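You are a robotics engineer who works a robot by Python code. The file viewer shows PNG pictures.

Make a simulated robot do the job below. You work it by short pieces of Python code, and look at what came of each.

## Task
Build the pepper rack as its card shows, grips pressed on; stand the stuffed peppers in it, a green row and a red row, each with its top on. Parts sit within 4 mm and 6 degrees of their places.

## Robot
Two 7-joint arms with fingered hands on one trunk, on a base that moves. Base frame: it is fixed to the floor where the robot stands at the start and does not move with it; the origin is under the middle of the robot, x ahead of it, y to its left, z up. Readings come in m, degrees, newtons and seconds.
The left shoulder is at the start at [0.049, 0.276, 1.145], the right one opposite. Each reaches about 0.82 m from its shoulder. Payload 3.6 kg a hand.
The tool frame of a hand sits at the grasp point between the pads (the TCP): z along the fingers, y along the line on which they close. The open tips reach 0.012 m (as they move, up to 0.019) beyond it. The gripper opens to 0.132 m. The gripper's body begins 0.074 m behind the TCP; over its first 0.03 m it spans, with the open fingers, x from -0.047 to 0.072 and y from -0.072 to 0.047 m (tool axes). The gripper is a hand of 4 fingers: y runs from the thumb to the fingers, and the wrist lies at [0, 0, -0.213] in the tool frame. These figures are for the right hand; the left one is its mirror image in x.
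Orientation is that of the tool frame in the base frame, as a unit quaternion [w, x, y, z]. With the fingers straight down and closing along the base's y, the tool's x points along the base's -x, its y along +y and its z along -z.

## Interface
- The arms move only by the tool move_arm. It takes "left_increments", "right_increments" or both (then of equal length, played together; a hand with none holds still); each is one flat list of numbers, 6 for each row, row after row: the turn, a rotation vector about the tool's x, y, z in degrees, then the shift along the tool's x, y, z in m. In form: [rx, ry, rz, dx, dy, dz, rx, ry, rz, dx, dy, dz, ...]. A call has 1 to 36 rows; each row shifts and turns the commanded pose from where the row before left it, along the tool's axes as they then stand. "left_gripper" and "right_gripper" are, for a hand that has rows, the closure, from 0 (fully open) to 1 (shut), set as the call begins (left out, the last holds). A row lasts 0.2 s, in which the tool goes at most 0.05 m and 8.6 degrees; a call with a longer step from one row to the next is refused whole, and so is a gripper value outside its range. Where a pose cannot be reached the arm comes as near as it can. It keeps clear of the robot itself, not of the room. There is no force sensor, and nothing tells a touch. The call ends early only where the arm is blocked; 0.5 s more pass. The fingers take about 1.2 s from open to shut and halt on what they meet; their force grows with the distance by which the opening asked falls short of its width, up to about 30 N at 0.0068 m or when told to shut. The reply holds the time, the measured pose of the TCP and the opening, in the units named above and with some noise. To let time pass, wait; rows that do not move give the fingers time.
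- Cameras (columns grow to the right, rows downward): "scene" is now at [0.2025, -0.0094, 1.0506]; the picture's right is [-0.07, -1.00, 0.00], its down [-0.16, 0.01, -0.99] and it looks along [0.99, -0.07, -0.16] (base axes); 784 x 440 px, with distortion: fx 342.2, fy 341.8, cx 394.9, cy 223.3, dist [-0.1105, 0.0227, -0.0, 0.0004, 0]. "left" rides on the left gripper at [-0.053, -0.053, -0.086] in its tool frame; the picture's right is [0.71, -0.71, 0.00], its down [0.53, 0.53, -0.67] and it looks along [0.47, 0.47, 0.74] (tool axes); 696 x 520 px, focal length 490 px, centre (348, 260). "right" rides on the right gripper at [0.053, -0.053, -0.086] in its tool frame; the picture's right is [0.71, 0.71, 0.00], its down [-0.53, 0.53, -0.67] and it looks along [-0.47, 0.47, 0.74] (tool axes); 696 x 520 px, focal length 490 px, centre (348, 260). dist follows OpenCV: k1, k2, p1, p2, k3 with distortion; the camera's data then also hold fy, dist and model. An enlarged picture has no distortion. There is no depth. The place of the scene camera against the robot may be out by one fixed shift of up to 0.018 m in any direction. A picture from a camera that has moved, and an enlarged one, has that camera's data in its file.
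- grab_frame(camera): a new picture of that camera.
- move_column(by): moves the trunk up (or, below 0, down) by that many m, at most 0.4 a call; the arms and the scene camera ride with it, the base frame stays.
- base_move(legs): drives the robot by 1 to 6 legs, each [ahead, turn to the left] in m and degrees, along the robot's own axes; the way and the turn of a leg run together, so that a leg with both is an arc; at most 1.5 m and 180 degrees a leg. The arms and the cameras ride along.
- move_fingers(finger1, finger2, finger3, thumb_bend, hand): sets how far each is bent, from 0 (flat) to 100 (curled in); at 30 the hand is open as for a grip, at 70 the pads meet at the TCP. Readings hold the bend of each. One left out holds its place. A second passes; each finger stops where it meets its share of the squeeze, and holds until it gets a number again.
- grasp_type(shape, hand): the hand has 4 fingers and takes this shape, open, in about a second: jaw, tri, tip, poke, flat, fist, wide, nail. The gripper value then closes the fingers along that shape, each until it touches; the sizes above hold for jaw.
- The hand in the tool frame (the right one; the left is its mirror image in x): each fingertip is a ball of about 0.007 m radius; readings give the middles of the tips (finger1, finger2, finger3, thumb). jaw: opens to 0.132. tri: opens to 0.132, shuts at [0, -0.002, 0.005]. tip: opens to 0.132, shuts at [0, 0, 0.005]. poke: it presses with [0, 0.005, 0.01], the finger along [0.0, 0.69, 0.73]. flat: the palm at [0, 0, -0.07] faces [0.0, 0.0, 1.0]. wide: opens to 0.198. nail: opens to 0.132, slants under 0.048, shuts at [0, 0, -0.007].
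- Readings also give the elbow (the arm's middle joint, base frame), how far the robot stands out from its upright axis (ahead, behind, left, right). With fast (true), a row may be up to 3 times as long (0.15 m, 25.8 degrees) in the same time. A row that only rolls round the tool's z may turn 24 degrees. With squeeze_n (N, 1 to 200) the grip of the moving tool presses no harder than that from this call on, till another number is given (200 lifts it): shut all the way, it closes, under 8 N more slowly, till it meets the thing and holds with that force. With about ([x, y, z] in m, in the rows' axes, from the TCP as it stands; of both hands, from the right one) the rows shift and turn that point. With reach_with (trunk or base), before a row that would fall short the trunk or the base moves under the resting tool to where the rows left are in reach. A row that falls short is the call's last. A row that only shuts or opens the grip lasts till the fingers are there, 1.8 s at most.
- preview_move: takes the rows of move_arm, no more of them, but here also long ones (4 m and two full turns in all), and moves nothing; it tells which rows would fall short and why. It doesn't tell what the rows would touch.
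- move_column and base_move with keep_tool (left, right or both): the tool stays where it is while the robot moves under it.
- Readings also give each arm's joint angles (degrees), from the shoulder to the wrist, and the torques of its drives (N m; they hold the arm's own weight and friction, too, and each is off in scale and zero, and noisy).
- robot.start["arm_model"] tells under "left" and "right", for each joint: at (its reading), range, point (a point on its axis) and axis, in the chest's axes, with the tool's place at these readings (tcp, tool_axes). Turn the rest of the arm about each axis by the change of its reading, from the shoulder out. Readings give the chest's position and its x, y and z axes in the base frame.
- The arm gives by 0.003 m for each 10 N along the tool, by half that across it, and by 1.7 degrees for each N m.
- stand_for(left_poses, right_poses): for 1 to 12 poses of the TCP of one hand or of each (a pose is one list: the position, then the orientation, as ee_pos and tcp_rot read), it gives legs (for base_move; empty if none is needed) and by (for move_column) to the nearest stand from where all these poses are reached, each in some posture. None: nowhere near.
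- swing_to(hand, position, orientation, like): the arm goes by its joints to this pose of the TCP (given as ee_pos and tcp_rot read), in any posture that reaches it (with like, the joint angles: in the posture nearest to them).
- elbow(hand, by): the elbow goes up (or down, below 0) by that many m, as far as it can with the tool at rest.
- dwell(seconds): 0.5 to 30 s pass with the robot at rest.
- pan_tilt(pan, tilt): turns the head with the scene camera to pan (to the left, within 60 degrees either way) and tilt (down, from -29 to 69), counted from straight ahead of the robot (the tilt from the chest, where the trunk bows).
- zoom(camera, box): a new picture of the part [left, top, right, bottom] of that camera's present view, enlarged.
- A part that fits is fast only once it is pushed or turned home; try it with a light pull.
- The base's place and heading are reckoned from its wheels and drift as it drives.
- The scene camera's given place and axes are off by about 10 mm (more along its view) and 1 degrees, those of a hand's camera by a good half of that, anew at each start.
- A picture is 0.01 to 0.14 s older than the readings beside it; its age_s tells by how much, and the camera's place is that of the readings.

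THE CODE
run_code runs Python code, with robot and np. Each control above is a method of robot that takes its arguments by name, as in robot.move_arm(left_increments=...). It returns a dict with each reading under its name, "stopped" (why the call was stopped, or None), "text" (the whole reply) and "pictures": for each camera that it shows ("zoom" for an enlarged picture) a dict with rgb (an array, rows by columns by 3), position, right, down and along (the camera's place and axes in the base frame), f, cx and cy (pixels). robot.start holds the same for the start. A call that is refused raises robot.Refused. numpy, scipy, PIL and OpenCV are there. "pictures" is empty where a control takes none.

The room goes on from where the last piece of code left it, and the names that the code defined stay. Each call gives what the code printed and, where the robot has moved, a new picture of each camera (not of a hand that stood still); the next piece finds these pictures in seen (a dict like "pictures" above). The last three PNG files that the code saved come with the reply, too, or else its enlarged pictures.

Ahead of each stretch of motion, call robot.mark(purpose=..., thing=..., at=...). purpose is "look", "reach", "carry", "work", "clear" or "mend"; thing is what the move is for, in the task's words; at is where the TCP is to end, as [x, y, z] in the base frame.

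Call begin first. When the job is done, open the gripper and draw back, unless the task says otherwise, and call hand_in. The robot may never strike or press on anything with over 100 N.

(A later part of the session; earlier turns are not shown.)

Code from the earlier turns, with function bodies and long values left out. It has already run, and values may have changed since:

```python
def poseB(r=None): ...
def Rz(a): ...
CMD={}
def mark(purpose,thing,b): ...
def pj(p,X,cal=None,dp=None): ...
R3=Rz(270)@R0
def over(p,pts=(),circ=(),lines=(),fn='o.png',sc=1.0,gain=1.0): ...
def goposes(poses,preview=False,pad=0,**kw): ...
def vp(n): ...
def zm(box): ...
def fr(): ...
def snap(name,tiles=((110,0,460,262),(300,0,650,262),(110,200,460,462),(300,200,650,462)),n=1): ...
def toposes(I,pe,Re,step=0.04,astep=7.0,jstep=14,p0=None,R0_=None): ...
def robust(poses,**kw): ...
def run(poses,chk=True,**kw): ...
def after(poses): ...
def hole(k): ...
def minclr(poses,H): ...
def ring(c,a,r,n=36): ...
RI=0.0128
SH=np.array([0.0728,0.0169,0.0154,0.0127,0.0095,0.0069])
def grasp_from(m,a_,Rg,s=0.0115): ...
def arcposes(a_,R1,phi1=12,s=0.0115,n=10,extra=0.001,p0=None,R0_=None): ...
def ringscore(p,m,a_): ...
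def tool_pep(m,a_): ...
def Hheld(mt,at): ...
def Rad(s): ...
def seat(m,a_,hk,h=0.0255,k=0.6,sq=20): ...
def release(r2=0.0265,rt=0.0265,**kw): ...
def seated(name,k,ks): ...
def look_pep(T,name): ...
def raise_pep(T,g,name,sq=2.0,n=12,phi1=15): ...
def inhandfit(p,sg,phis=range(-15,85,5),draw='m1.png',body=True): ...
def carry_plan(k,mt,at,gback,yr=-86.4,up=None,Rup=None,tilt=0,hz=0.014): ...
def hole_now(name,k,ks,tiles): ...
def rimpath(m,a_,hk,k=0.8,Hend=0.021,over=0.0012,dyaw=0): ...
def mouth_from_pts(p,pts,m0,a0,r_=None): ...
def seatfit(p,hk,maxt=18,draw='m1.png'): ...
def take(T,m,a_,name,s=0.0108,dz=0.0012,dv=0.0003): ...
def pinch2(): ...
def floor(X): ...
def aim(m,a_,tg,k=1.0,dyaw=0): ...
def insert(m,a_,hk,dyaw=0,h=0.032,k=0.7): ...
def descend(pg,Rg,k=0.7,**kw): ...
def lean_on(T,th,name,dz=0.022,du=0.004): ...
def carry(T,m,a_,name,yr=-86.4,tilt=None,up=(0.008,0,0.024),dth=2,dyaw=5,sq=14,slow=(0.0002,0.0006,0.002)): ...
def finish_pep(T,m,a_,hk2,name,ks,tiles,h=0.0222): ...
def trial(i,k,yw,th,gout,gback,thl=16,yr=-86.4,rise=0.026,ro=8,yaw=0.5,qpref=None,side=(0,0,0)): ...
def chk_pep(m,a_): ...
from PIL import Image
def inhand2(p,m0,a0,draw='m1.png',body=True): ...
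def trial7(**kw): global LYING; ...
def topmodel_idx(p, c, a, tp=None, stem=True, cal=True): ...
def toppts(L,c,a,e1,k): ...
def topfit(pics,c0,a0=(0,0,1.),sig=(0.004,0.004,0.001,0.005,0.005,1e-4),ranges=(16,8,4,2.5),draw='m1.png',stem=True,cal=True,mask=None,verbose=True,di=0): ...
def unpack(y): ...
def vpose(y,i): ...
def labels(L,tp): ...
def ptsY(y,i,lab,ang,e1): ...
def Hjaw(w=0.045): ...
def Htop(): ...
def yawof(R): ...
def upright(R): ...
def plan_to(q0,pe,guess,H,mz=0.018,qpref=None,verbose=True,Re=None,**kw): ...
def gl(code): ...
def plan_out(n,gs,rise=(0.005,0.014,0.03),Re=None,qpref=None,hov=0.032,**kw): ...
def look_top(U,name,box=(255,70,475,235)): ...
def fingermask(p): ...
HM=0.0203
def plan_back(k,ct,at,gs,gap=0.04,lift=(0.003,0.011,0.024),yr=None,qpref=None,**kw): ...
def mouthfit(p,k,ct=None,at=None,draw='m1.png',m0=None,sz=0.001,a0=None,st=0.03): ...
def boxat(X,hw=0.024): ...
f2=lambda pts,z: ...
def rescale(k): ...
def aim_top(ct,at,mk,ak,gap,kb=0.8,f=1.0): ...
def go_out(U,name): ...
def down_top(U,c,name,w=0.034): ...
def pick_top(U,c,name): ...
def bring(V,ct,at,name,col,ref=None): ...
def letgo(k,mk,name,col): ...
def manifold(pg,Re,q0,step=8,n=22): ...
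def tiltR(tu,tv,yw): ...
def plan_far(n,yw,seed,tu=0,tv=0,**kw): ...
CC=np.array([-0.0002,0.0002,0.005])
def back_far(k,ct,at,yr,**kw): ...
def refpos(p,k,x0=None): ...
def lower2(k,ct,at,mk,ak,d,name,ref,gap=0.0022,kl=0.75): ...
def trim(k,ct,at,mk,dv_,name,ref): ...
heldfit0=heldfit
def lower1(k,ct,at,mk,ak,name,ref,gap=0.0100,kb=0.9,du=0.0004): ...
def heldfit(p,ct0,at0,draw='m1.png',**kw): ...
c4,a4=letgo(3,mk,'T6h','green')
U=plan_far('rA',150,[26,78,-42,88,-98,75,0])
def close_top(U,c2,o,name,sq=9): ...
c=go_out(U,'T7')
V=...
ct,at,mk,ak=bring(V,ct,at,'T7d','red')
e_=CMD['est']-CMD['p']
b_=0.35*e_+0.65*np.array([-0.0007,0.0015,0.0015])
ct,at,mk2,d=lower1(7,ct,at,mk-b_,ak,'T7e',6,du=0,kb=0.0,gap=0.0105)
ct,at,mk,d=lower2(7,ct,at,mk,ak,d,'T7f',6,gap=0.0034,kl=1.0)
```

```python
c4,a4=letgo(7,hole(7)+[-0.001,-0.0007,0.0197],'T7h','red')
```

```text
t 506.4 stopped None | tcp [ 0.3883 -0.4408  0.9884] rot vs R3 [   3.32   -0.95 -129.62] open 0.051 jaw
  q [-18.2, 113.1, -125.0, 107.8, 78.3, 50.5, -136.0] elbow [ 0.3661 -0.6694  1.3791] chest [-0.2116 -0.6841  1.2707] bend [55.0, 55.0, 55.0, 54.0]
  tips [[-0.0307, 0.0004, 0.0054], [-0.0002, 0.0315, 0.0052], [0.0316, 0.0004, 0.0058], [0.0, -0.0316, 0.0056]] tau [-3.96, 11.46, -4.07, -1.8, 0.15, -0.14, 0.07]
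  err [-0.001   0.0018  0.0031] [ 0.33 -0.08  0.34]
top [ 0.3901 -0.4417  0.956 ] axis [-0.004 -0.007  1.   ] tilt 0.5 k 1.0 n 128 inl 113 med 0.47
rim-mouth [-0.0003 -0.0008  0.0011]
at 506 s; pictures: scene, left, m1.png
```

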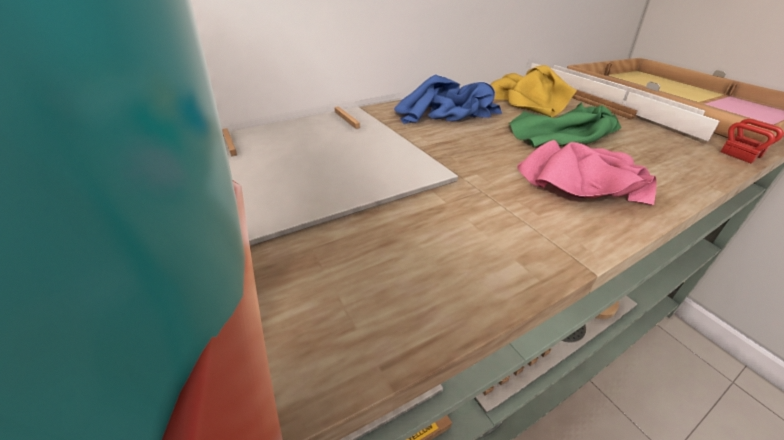

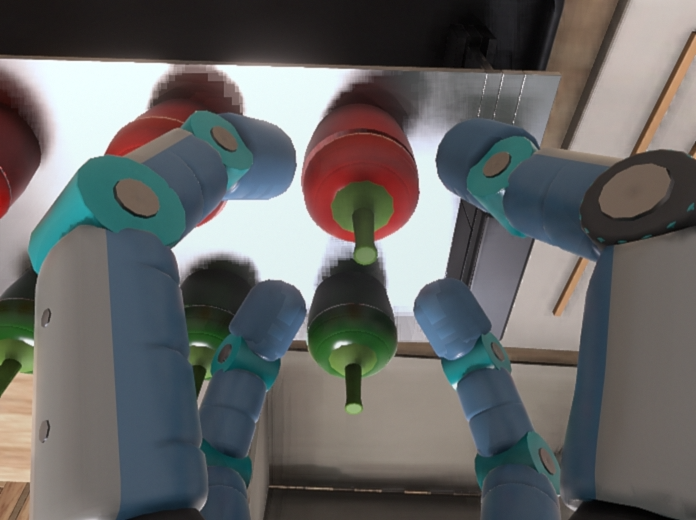

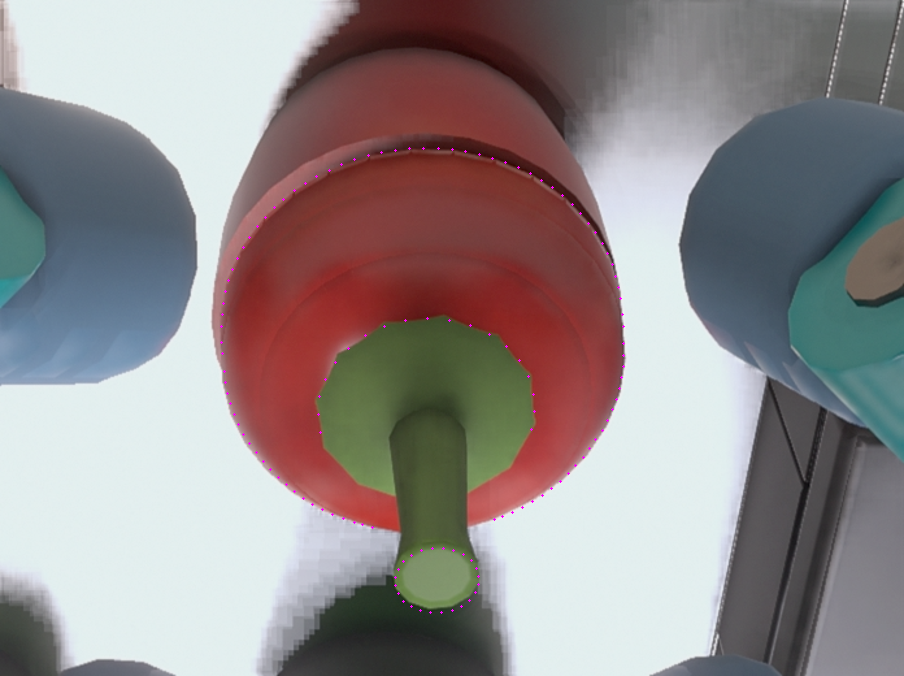

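```python
ps0=[(CMD['p']+[0,0,z],CMD['R']) for z in (0.006,0.018,0.036)]; q0=after(ps0)
pe=np.array([0.385,-0.555,1.05]); Re=Rz(152)@R3
I,Re=plan_to(q0,pe,[[-18,124,-112,112,62,42,q0[6]-8],[-20,132,-92,115,45,32,q0[6]-15]],Hjaw(0.132),Re=Re,mz=0.025)
ps1=toposes(I,pe,Re,step=0.035,p0=ps0[-1][0],R0_=ps0[-1][1]); ok=robust(ps0+ps1); print(ok,minclr(ps1,Hjaw(0.132)))
```

```text
plan end [   0.  142. -118.  122.   37.   28. -175.] {'hor': 1.89, 'zc': 0.017, 'card': 0.106, 'hcard': 0.183, 'wall': 0.081, 'shelf': 0.022, 'mar': -3.391, 'tilt': 21.053, 'sv': 0.053, 'len': 0.232, 'err': 0.0, 'cost': 58.485}
  sim n 31 [   4.  143. -119.  122.   33.   27. -172.] mar 0 dq 9 err 0.0001 clr [0.104 0.095 0.022]
  sim n 31 [   5.  142. -120.  122.   33.   26. -172.] mar 0 dq 9 err 0.0001 clr [0.107 0.095 0.019]
  sim n 31 [   3.  143. -119.  122.   33.   28. -172.] mar 0 dq 9 err 0.0001 clr [0.1   0.095 0.026]
False [0.02  0.025 0.028 0.03  0.032 0.034 0.032 0.026 0.024 0.029 0.025 0.025 0.026 0.034 0.041 0.041 0.033 0.028 0.025 0.025 0.025 0.026 0.022 0.024
 0.029 0.039 0.068 0.083]
at 506 s; pictures: none, as the robot has not moved
```

```python
CC_=[]
for pe,tu,tv,yw,gs in [((0.40,-0.375,1.075),5,0,-131,[[-22,118,-125,106,70,55,-131],[-30,112,-125,100,68,66,-131]]),
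                       ((0.44,-0.38,1.08),10,0,-131,[[-22,118,-125,100,66,55,-128],[-28,112,-125,90,60,70,-122]]),
                       ((0.43,-0.55,1.04),8,-10,165,[[-20,122,-110,108,55,40,-135],[-22,130,-90,105,25,35,-140]]),
                       ((0.45,-0.60,1.03),8,-12,155,[[-20,122,-110,108,55,40,-135],[-24,130,-80,100,10,35,-140]])]:
    Re=tiltR(tu,tv,yw); pe=np.array(pe); I,Re=plan_to(q0,pe,gs,Hjaw(0.132),Re=Re,mz=0.025)
    ps1=toposes(I,pe,Re,step=0.035,p0=ps0[-1][0],R0_=ps0[-1][1]); ok=robust(ps0+ps1); print(ok,len(ps1),minclr(ps1,Hjaw(0.132))); CC_.append((ps1,ok,pe,Re))
    cam=pe+Re@np.array([-0.053,-0.053,-0.086]); Rc=Re@np.array([[0.707,-0.707,0],[0.53,0.53,-0.665],[0.47,0.47,0.747]]).T; X=np.array([hole(k)+[0,0,0.03] for k in range(8)]); q_=(X-cam)@Rc; print((np.c_[348+490*q_[:,0]/q_[:,2],260+490*q_[:,1]/q_[:,2]]).round().T)
```

```text
plan end [ -29.  107. -134.   90.   67.   74. -126.] {'hor': 0.065, 'zc': 0.017, 'card': 0.103, 'hcard': 0.199, 'wall': 0.093, 'shelf': 0.07, 'mar': 13.3, 'tilt': 5.021, 'sv': 0.09, 'len': 0.09, 'err': 0.0, 'cost': 0.595}
  sim n 7 [ -28.  107. -134.   90.   67.   74. -126.] mar 13 dq 9 err 0.0001 clr [0.102 0.137 0.07 ]
  sim n 7 [ -31.  107. -130.   90.   67.   73. -126.] mar 17 dq 9 err 0.0001 clr [0.107 0.137 0.07 ]
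  sim n 7 [ -25.  107. -138.   90.   67.   74. -126.] mar 9 dq 10 err 0.0001 clr [0.098 0.137 0.07 ]
True 4 [0.033 0.05  0.068 0.075]
[[142. 248. 371. 476.  94. 225. 378. 508.]
 [205. 206. 207. 208.  79.  81.  82.  83.]]
plan end [ -29.  104. -133.   76.   61.   79. -113.] {'hor': 0.032, 'zc': 0.017, 'card': 0.1, 'hcard': 0.213, 'wall': 0.047, 'shelf': 0.071, 'mar': 13.897, 'tilt': 10.011, 'sv': 0.081, 'len': 0.102, 'err': 0.0, 'cost': 0.883}
  sim n 8 [ -29.  104. -133.   76.   61.   79. -113.] mar 14 dq 10 err 0.0001 clr [0.101 0.078 0.071]
  sim n 8 [ -31.  104. -129.   77.   61.   78. -113.] mar 18 dq 9 err 0.0001 clr [0.105 0.078 0.071]
  sim n 8 [ -26.  104. -137.   76.   62.   80. -114.] mar 10 dq 10 err 0.0001 clr [0.096 0.078 0.071]
True 5 [0.032 0.061 0.07  0.082 0.087]
[[154. 247. 356. 450. 110. 225. 359. 474.]
 [226. 228. 229. 230. 130. 132. 133. 135.]]
plan end [ -34.  133.  -89.  108.   33.   39. -146.] {'hor': 0.283, 'zc': 0.017, 'card': 0.107, 'hcard': 0.199, 'wall': 0.108, 'shelf': 0.033, 'mar': 13.78, 'tilt': 17.646, 'sv': 0.044, 'len': 0.174, 'err': 0.0, 'cost': 8.083}
  sim n 16 [ -33.  133.  -89.  108.   33.   39. -146.] mar 14 dq 12 err 0.0001 clr [0.104 0.096 0.032]
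  sim n 16 [ -35.  133.  -87.  108.   34.   38. -146.] mar 13 dq 12 err 0.0001 clr [0.107 0.096 0.031]
  sim n 16 [ -31.  134.  -90.  108.   31.   39. -145.] mar 13 dq 12 err 0.0001 clr [0.1   0.096 0.034]
True 13 [0.028 0.036 0.032 0.028 0.025 0.024 0.025 0.025 0.025 0.029 0.038 0.079 0.096]
[[297. 325. 365. 409. 216. 236. 266. 300.]
 [399. 374. 338. 299. 387. 360. 318. 272.]]
plan end [ -39.  135.  -75.  105.   24.   38. -139.] {'hor': 0.157, 'zc': 0.017, 'card': 0.107, 'hcard': 0.213, 'wall': 0.088, 'shelf': 0.036, 'mar': 12.092, 'tilt': 15.593, 'sv': 0.046, 'len': 0.204, 'err': 0.0, 'cost': 6.056}
  sim n 17 [ -38.  135.  -76.  105.   23.   38. -139.] mar 12 dq 12 err 0.0001 clr [0.104 0.076 0.036]
  sim n 17 [ -40.  134.  -74.  105.   25.   38. -140.] mar 12 dq 12 err 0.0001 clr [0.107 0.076 0.035]
  sim n 17 [ -36.  135.  -77.  105.   22.   38. -138.] mar 12 dq 12 err 0.0001 clr [0.1   0.076 0.037]
True 14 [0.02  0.026 0.035 0.034 0.032 0.026 0.025 0.028 0.026 0.025 0.026 0.061 0.107 0.125]
[[359. 379. 408. 441. 286. 299. 319. 340.]
 [420. 400. 371. 339. 418. 397. 366. 331.]]
at 506 s; pictures: none, as the robot has not moved
```

```python
pe=np.array([0.432,-0.37,1.09]); Re=tiltR(9,0,-131); I,Re=plan_to(q0,pe,[[-22,118,-125,100,66,55,-128],[-28,112,-125,90,60,70,-122]],Hjaw(0.132),Re=Re,mz=0.025)
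ps1=toposes(I,pe,Re,step=0.028,p0=ps0[-1][0],R0_=ps0[-1][1]); assert robust(ps0+ps1); print(minclr(ps1,Hjaw(0.132)))
mark('clear','red top',pe); run(ps0); run(ps1,left_gripper=0.0)
p=fr(); print(pj(p,np.array([hole(k)+[0,0,0.03] for k in range(8)])).round().T)
```

```text
plan end [ -31.  104. -134.   78.   64.   81. -116.] {'hor': 0.088, 'zc': 0.017, 'card': 0.101, 'hcard': 0.214, 'wall': 0.056, 'shelf': 0.071, 'mar': 13.19, 'tilt': 9.012, 'sv': 0.082, 'len': 0.112, 'err': 0.0, 'cost': 1.031}
  sim n 9 [ -31.  104. -134.   78.   64.   81. -116.] mar 13 dq 7 err 0.0001 clr [0.101 0.09  0.071]
  sim n 9 [ -34.  104. -130.   78.   63.   80. -116.] mar 17 dq 7 err 0.0001 clr [0.106 0.09  0.071]
  sim n 9 [ -28.  103. -138.   77.   64.   82. -117.] mar 9 dq 8 err 0.0001 clr [0.096 0.09  0.071]
[0.028 0.047 0.057 0.071 0.088 0.096]
t 507.5 stopped None | tcp [ 0.3868 -0.4405  1.0239] rot vs R3 [   3.32   -0.95 -129.62] open 0.0514 jaw
  q [-20.2, 117.8, -125.9, 109.0, 73.3, 53.2, -133.2] elbow [ 0.3591 -0.6803  1.4018] chest [-0.2116 -0.6841  1.2706] bend [55.0, 55.0, 55.0, 54.0]
  tips [[-0.0307, 0.0004, 0.0054], [-0.0002, 0.0315, 0.0052], [0.0316, 0.0004, 0.0058], [0.0, -0.0316, 0.0056]] tau [-3.84, 11.55, -4.21, -2.16, 0.07, -0.05, 0.1]
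  err [-0.0025  0.0021  0.0026] [ 0.33 -0.08  0.34]
t 509.7 stopped None | tcp [ 0.4317 -0.3667  1.0917] rot vs R3 [ -10.42    4.41 -130.36] open 0.1319 jaw
  q [-37.8, 103.4, -127.9, 76.5, 63.7, 81.8, -116.2] elbow [ 0.3724 -0.6359  1.3465] chest [-0.2113 -0.6839  1.2719] bend [29.0, 29.0, 29.0, 30.0]
  tips [[-0.0728, 0.0, 0.0068], [-0.0002, 0.0729, 0.0063], [0.0736, -0.0006, 0.0065], [0.0002, -0.0733, 0.0052]] tau [-5.47, 11.59, -4.82, -1.59, -0.05, -0.13, 0.07]
  err [-0.0003  0.0033  0.0017] [-0.22  0.02  0.33]
[[183. 275. 383. 475. 148. 261. 392. 504.]
 [210. 211. 212. 213. 111. 113. 114. 115.]]
at 510 s; pictures: scene, left
```

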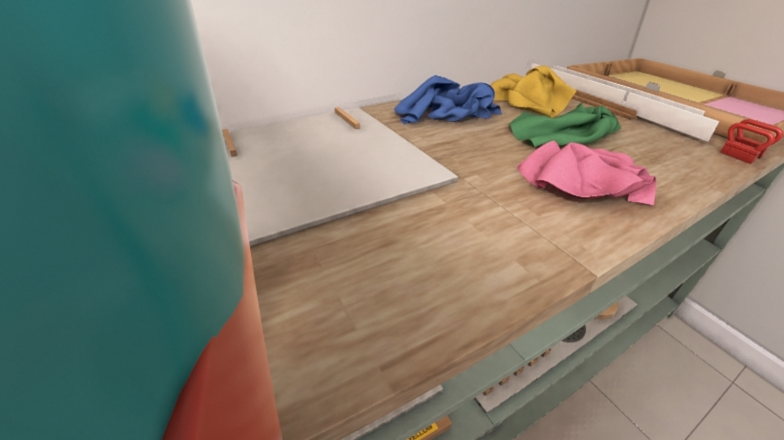

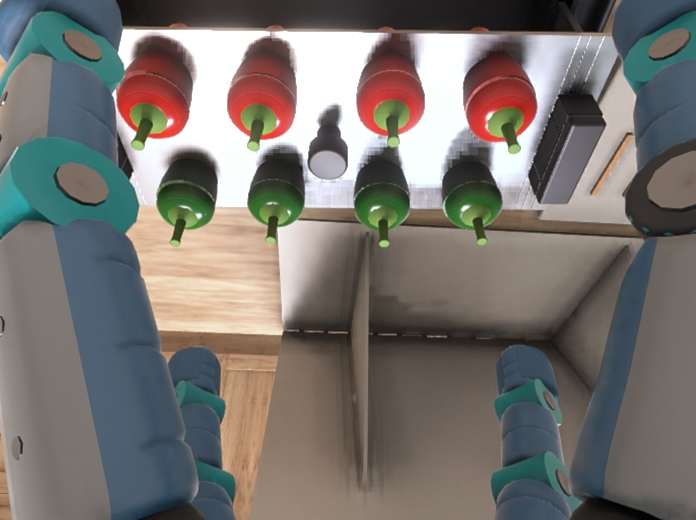

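```python
out=[]; ims=[]
for k in range(8):
    pz=zm(boxat(hole(k)+[0,0,0.027],0.031)); best=None
    for du in (-0.003,-0.001,0.001):
      for dv in (-0.001,0.001):
        c_,a,inl,x=topfit([pz],hole(k)+[du,dv,HM],sig=(0.003,0.003,0.001,0.06,0.06,1e-5),ranges=(10,5,3,2),draw=None,verbose=False)
        if best is None or inl>best[2]: best=(c_,a,inl)
    c_,a,inl,x=topfit([pz],best[0],a0=best[1],sig=(0.003,0.003,0.001,0.06,0.06,1e-5),ranges=(2,),draw='tmp.png',verbose=False); ims.append(Image.open('tmp.png').crop((190,0,714,676)).resize((349,450)))
    out.append(np.r_[c_-hole(k),np.degrees(np.arccos(a[2])),a[:2],inl])
out=np.array(out); print(np.c_[out[:,:3]*1000,out[:,3:]].round(2)); print('mean',out[:,:3].mean(0)*1000)
import os; os.remove('tmp.png')
W=Image.new('RGB',(349*4,900))
for k,im in enumerate(ims): W.paste(im,(349*(k%4),450*(1-k//4)))
W.save('m1.png')
Image.fromarray(zm((90,0,630,403))['rgb']).resize((1392,1040),Image.BICUBIC).save('m2.png')
```

```text
[[ -1.69  -0.11  21.84   0.82   0.01  -0.01 112.  ]
 [ -3.01   0.87  18.01   0.66   0.01   0.   131.  ]
 [ -4.73  -0.49  18.23   1.05   0.02   0.   126.  ]
 [ -2.09  -1.35  18.72   1.68   0.03   0.01 132.  ]
 [ -3.96   0.72  18.74   1.06   0.01  -0.01 132.  ]
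 [ -2.88   0.77  19.97   0.85   0.01   0.01 132.  ]
 [ -0.15   0.22  19.67   1.41   0.02   0.02 128.  ]
 [ -3.39  -1.6   18.98   0.43   0.01   0.   122.  ]]
mean [-2.7366 -0.1214 19.2717]
at 510 s; pictures: m1.png, m2.png
```

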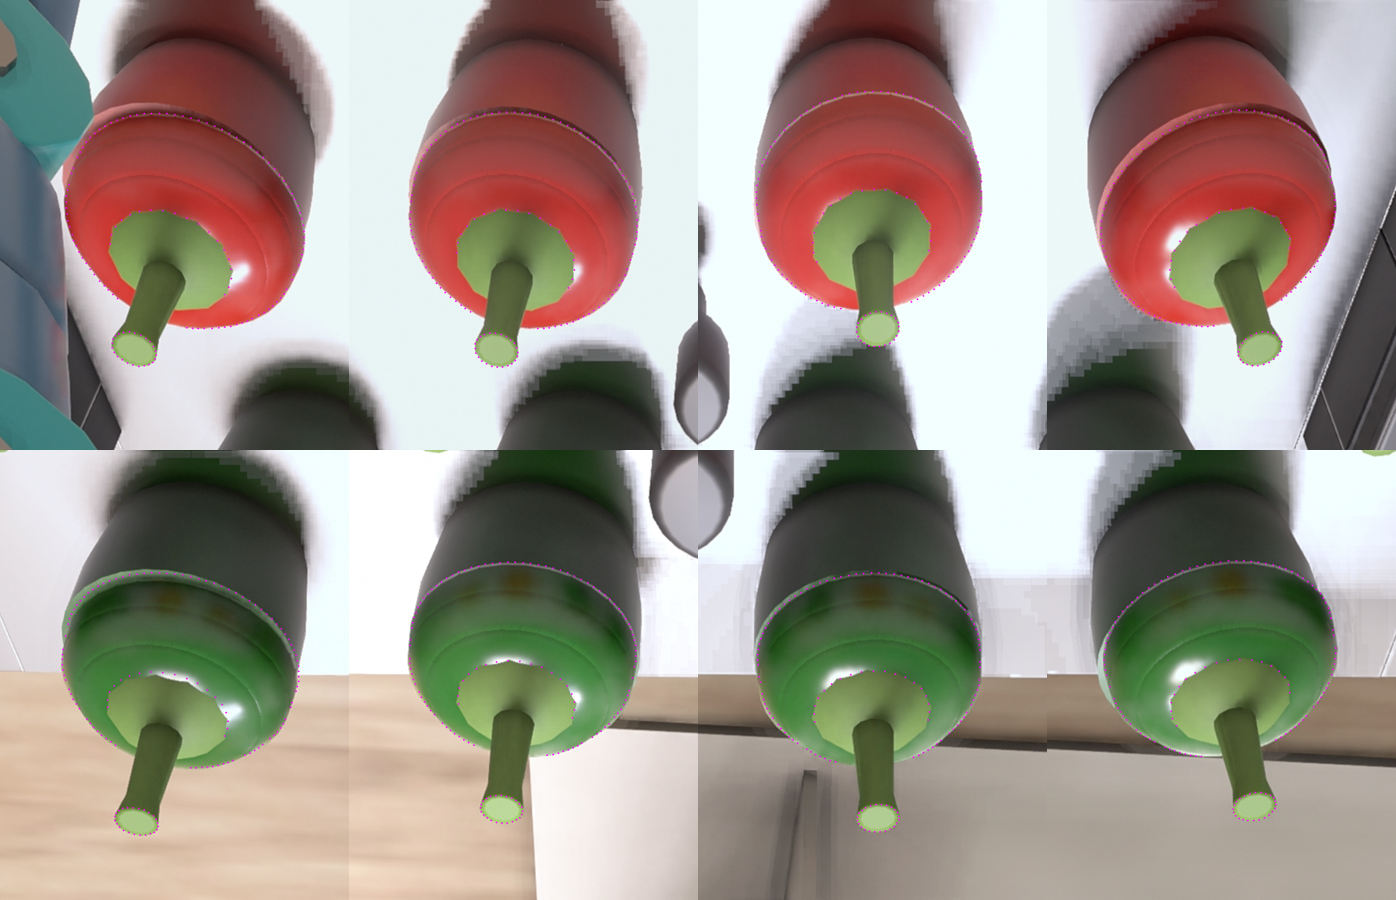

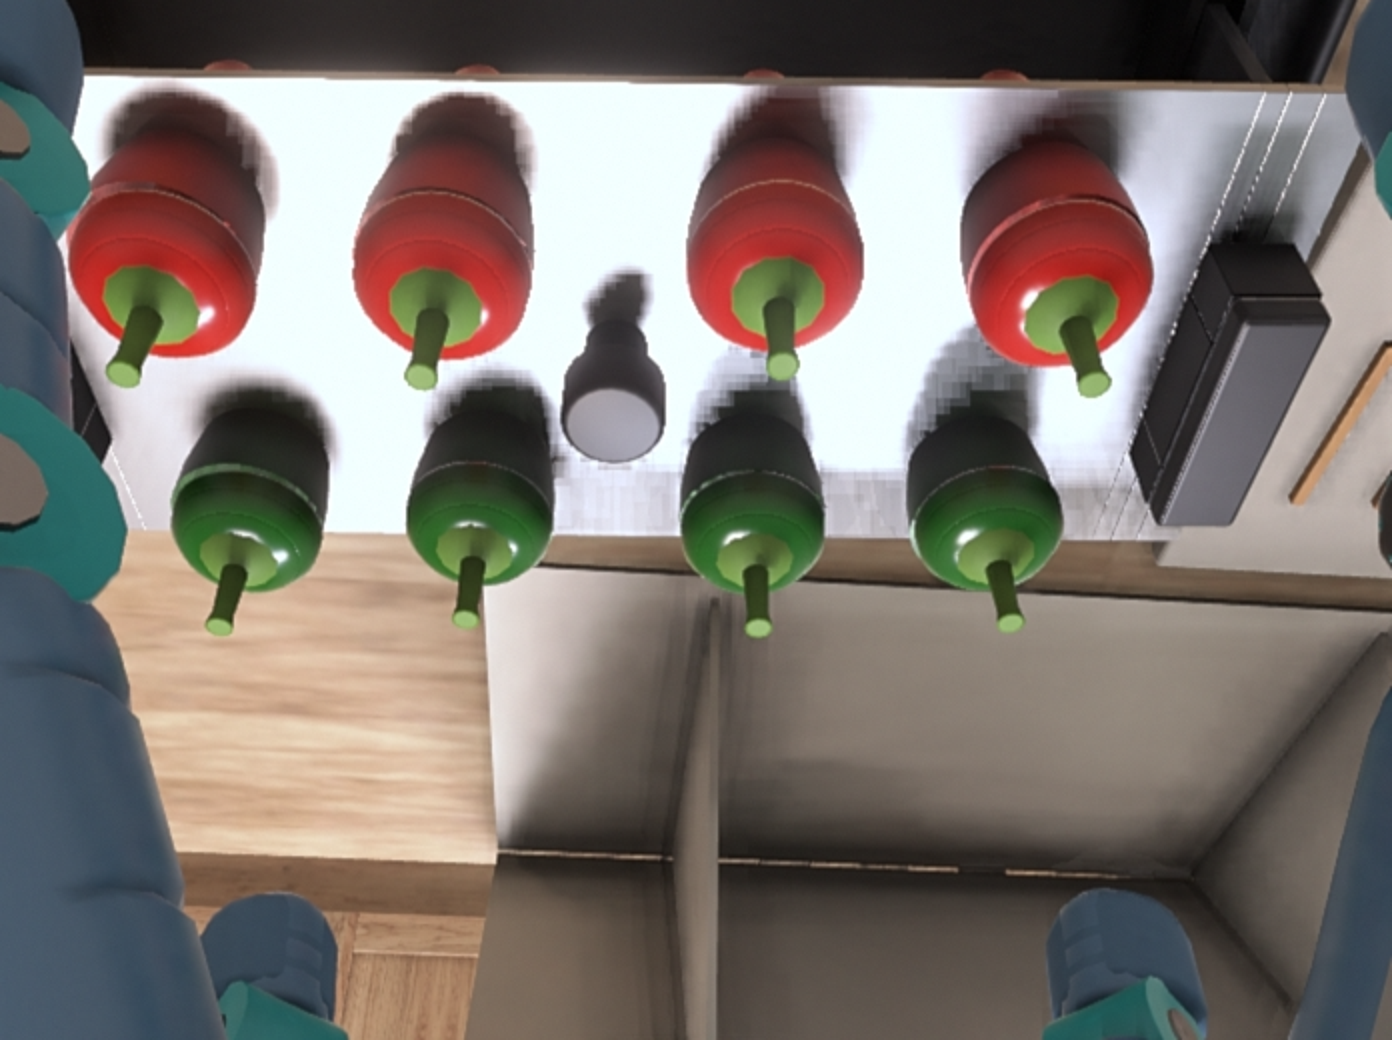

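```python
print([f for f in sorted(os.listdir('.')) if not f.endswith('_zoom.png')][:200]); print(os.getcwd())
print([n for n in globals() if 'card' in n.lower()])
Image.fromarray(robot.start['pictures']['scene']['rgb']).resize((1568,880),Image.BICUBIC).save('m1.png')
```

```text
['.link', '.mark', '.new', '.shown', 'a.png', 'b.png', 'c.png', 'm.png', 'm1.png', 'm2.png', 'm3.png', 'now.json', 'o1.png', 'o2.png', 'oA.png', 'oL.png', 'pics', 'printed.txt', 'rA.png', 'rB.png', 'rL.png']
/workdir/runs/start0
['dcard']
at 510 s; pictures: m1.png
```

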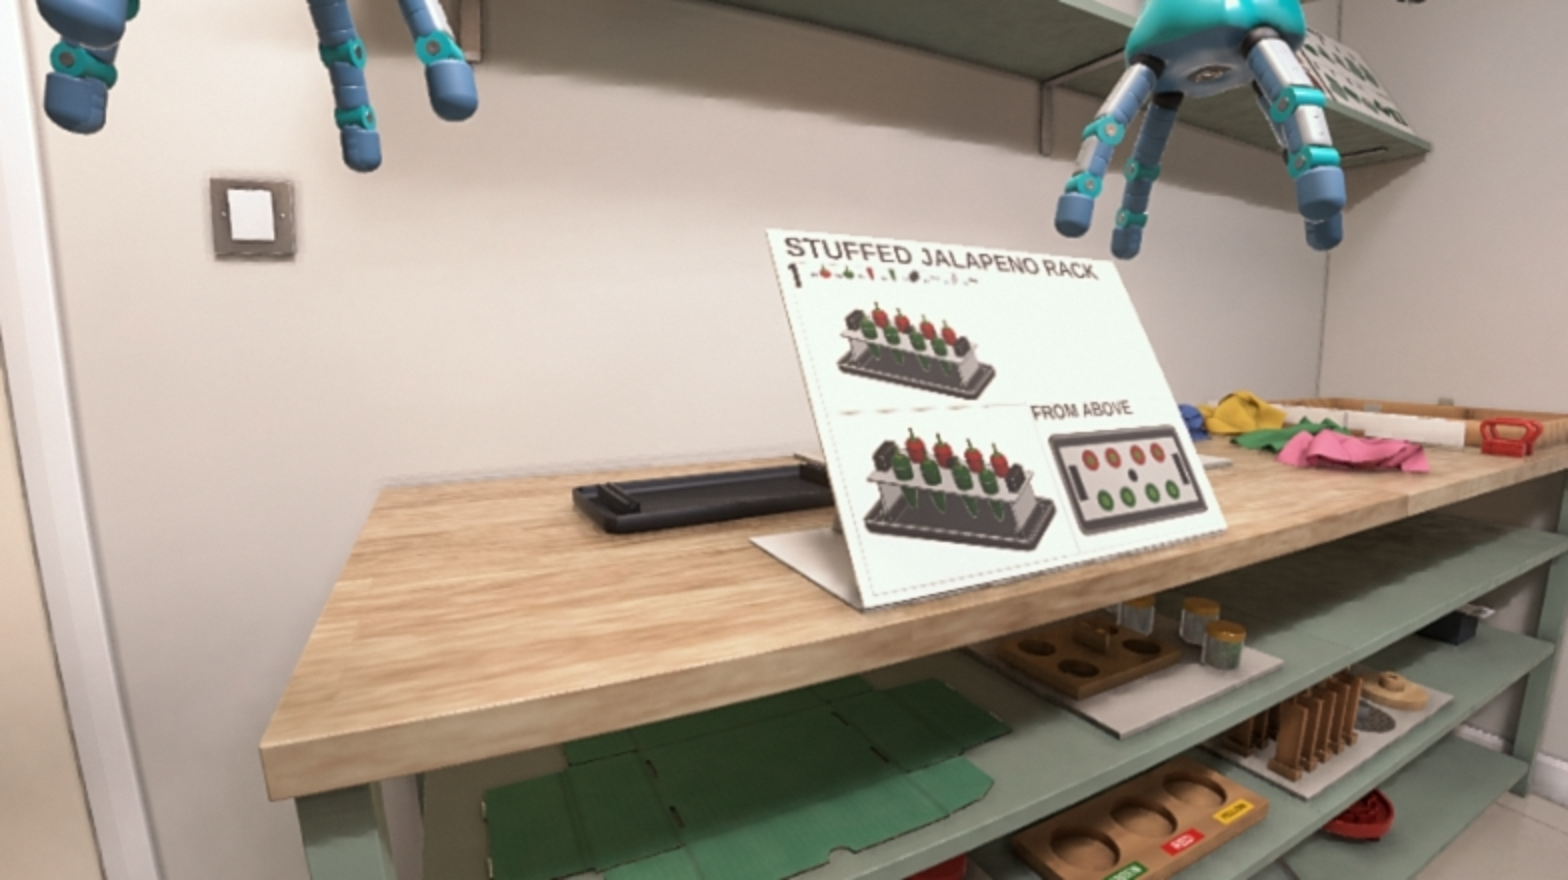

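Request:
hand_in()

```text
Handed in.
```

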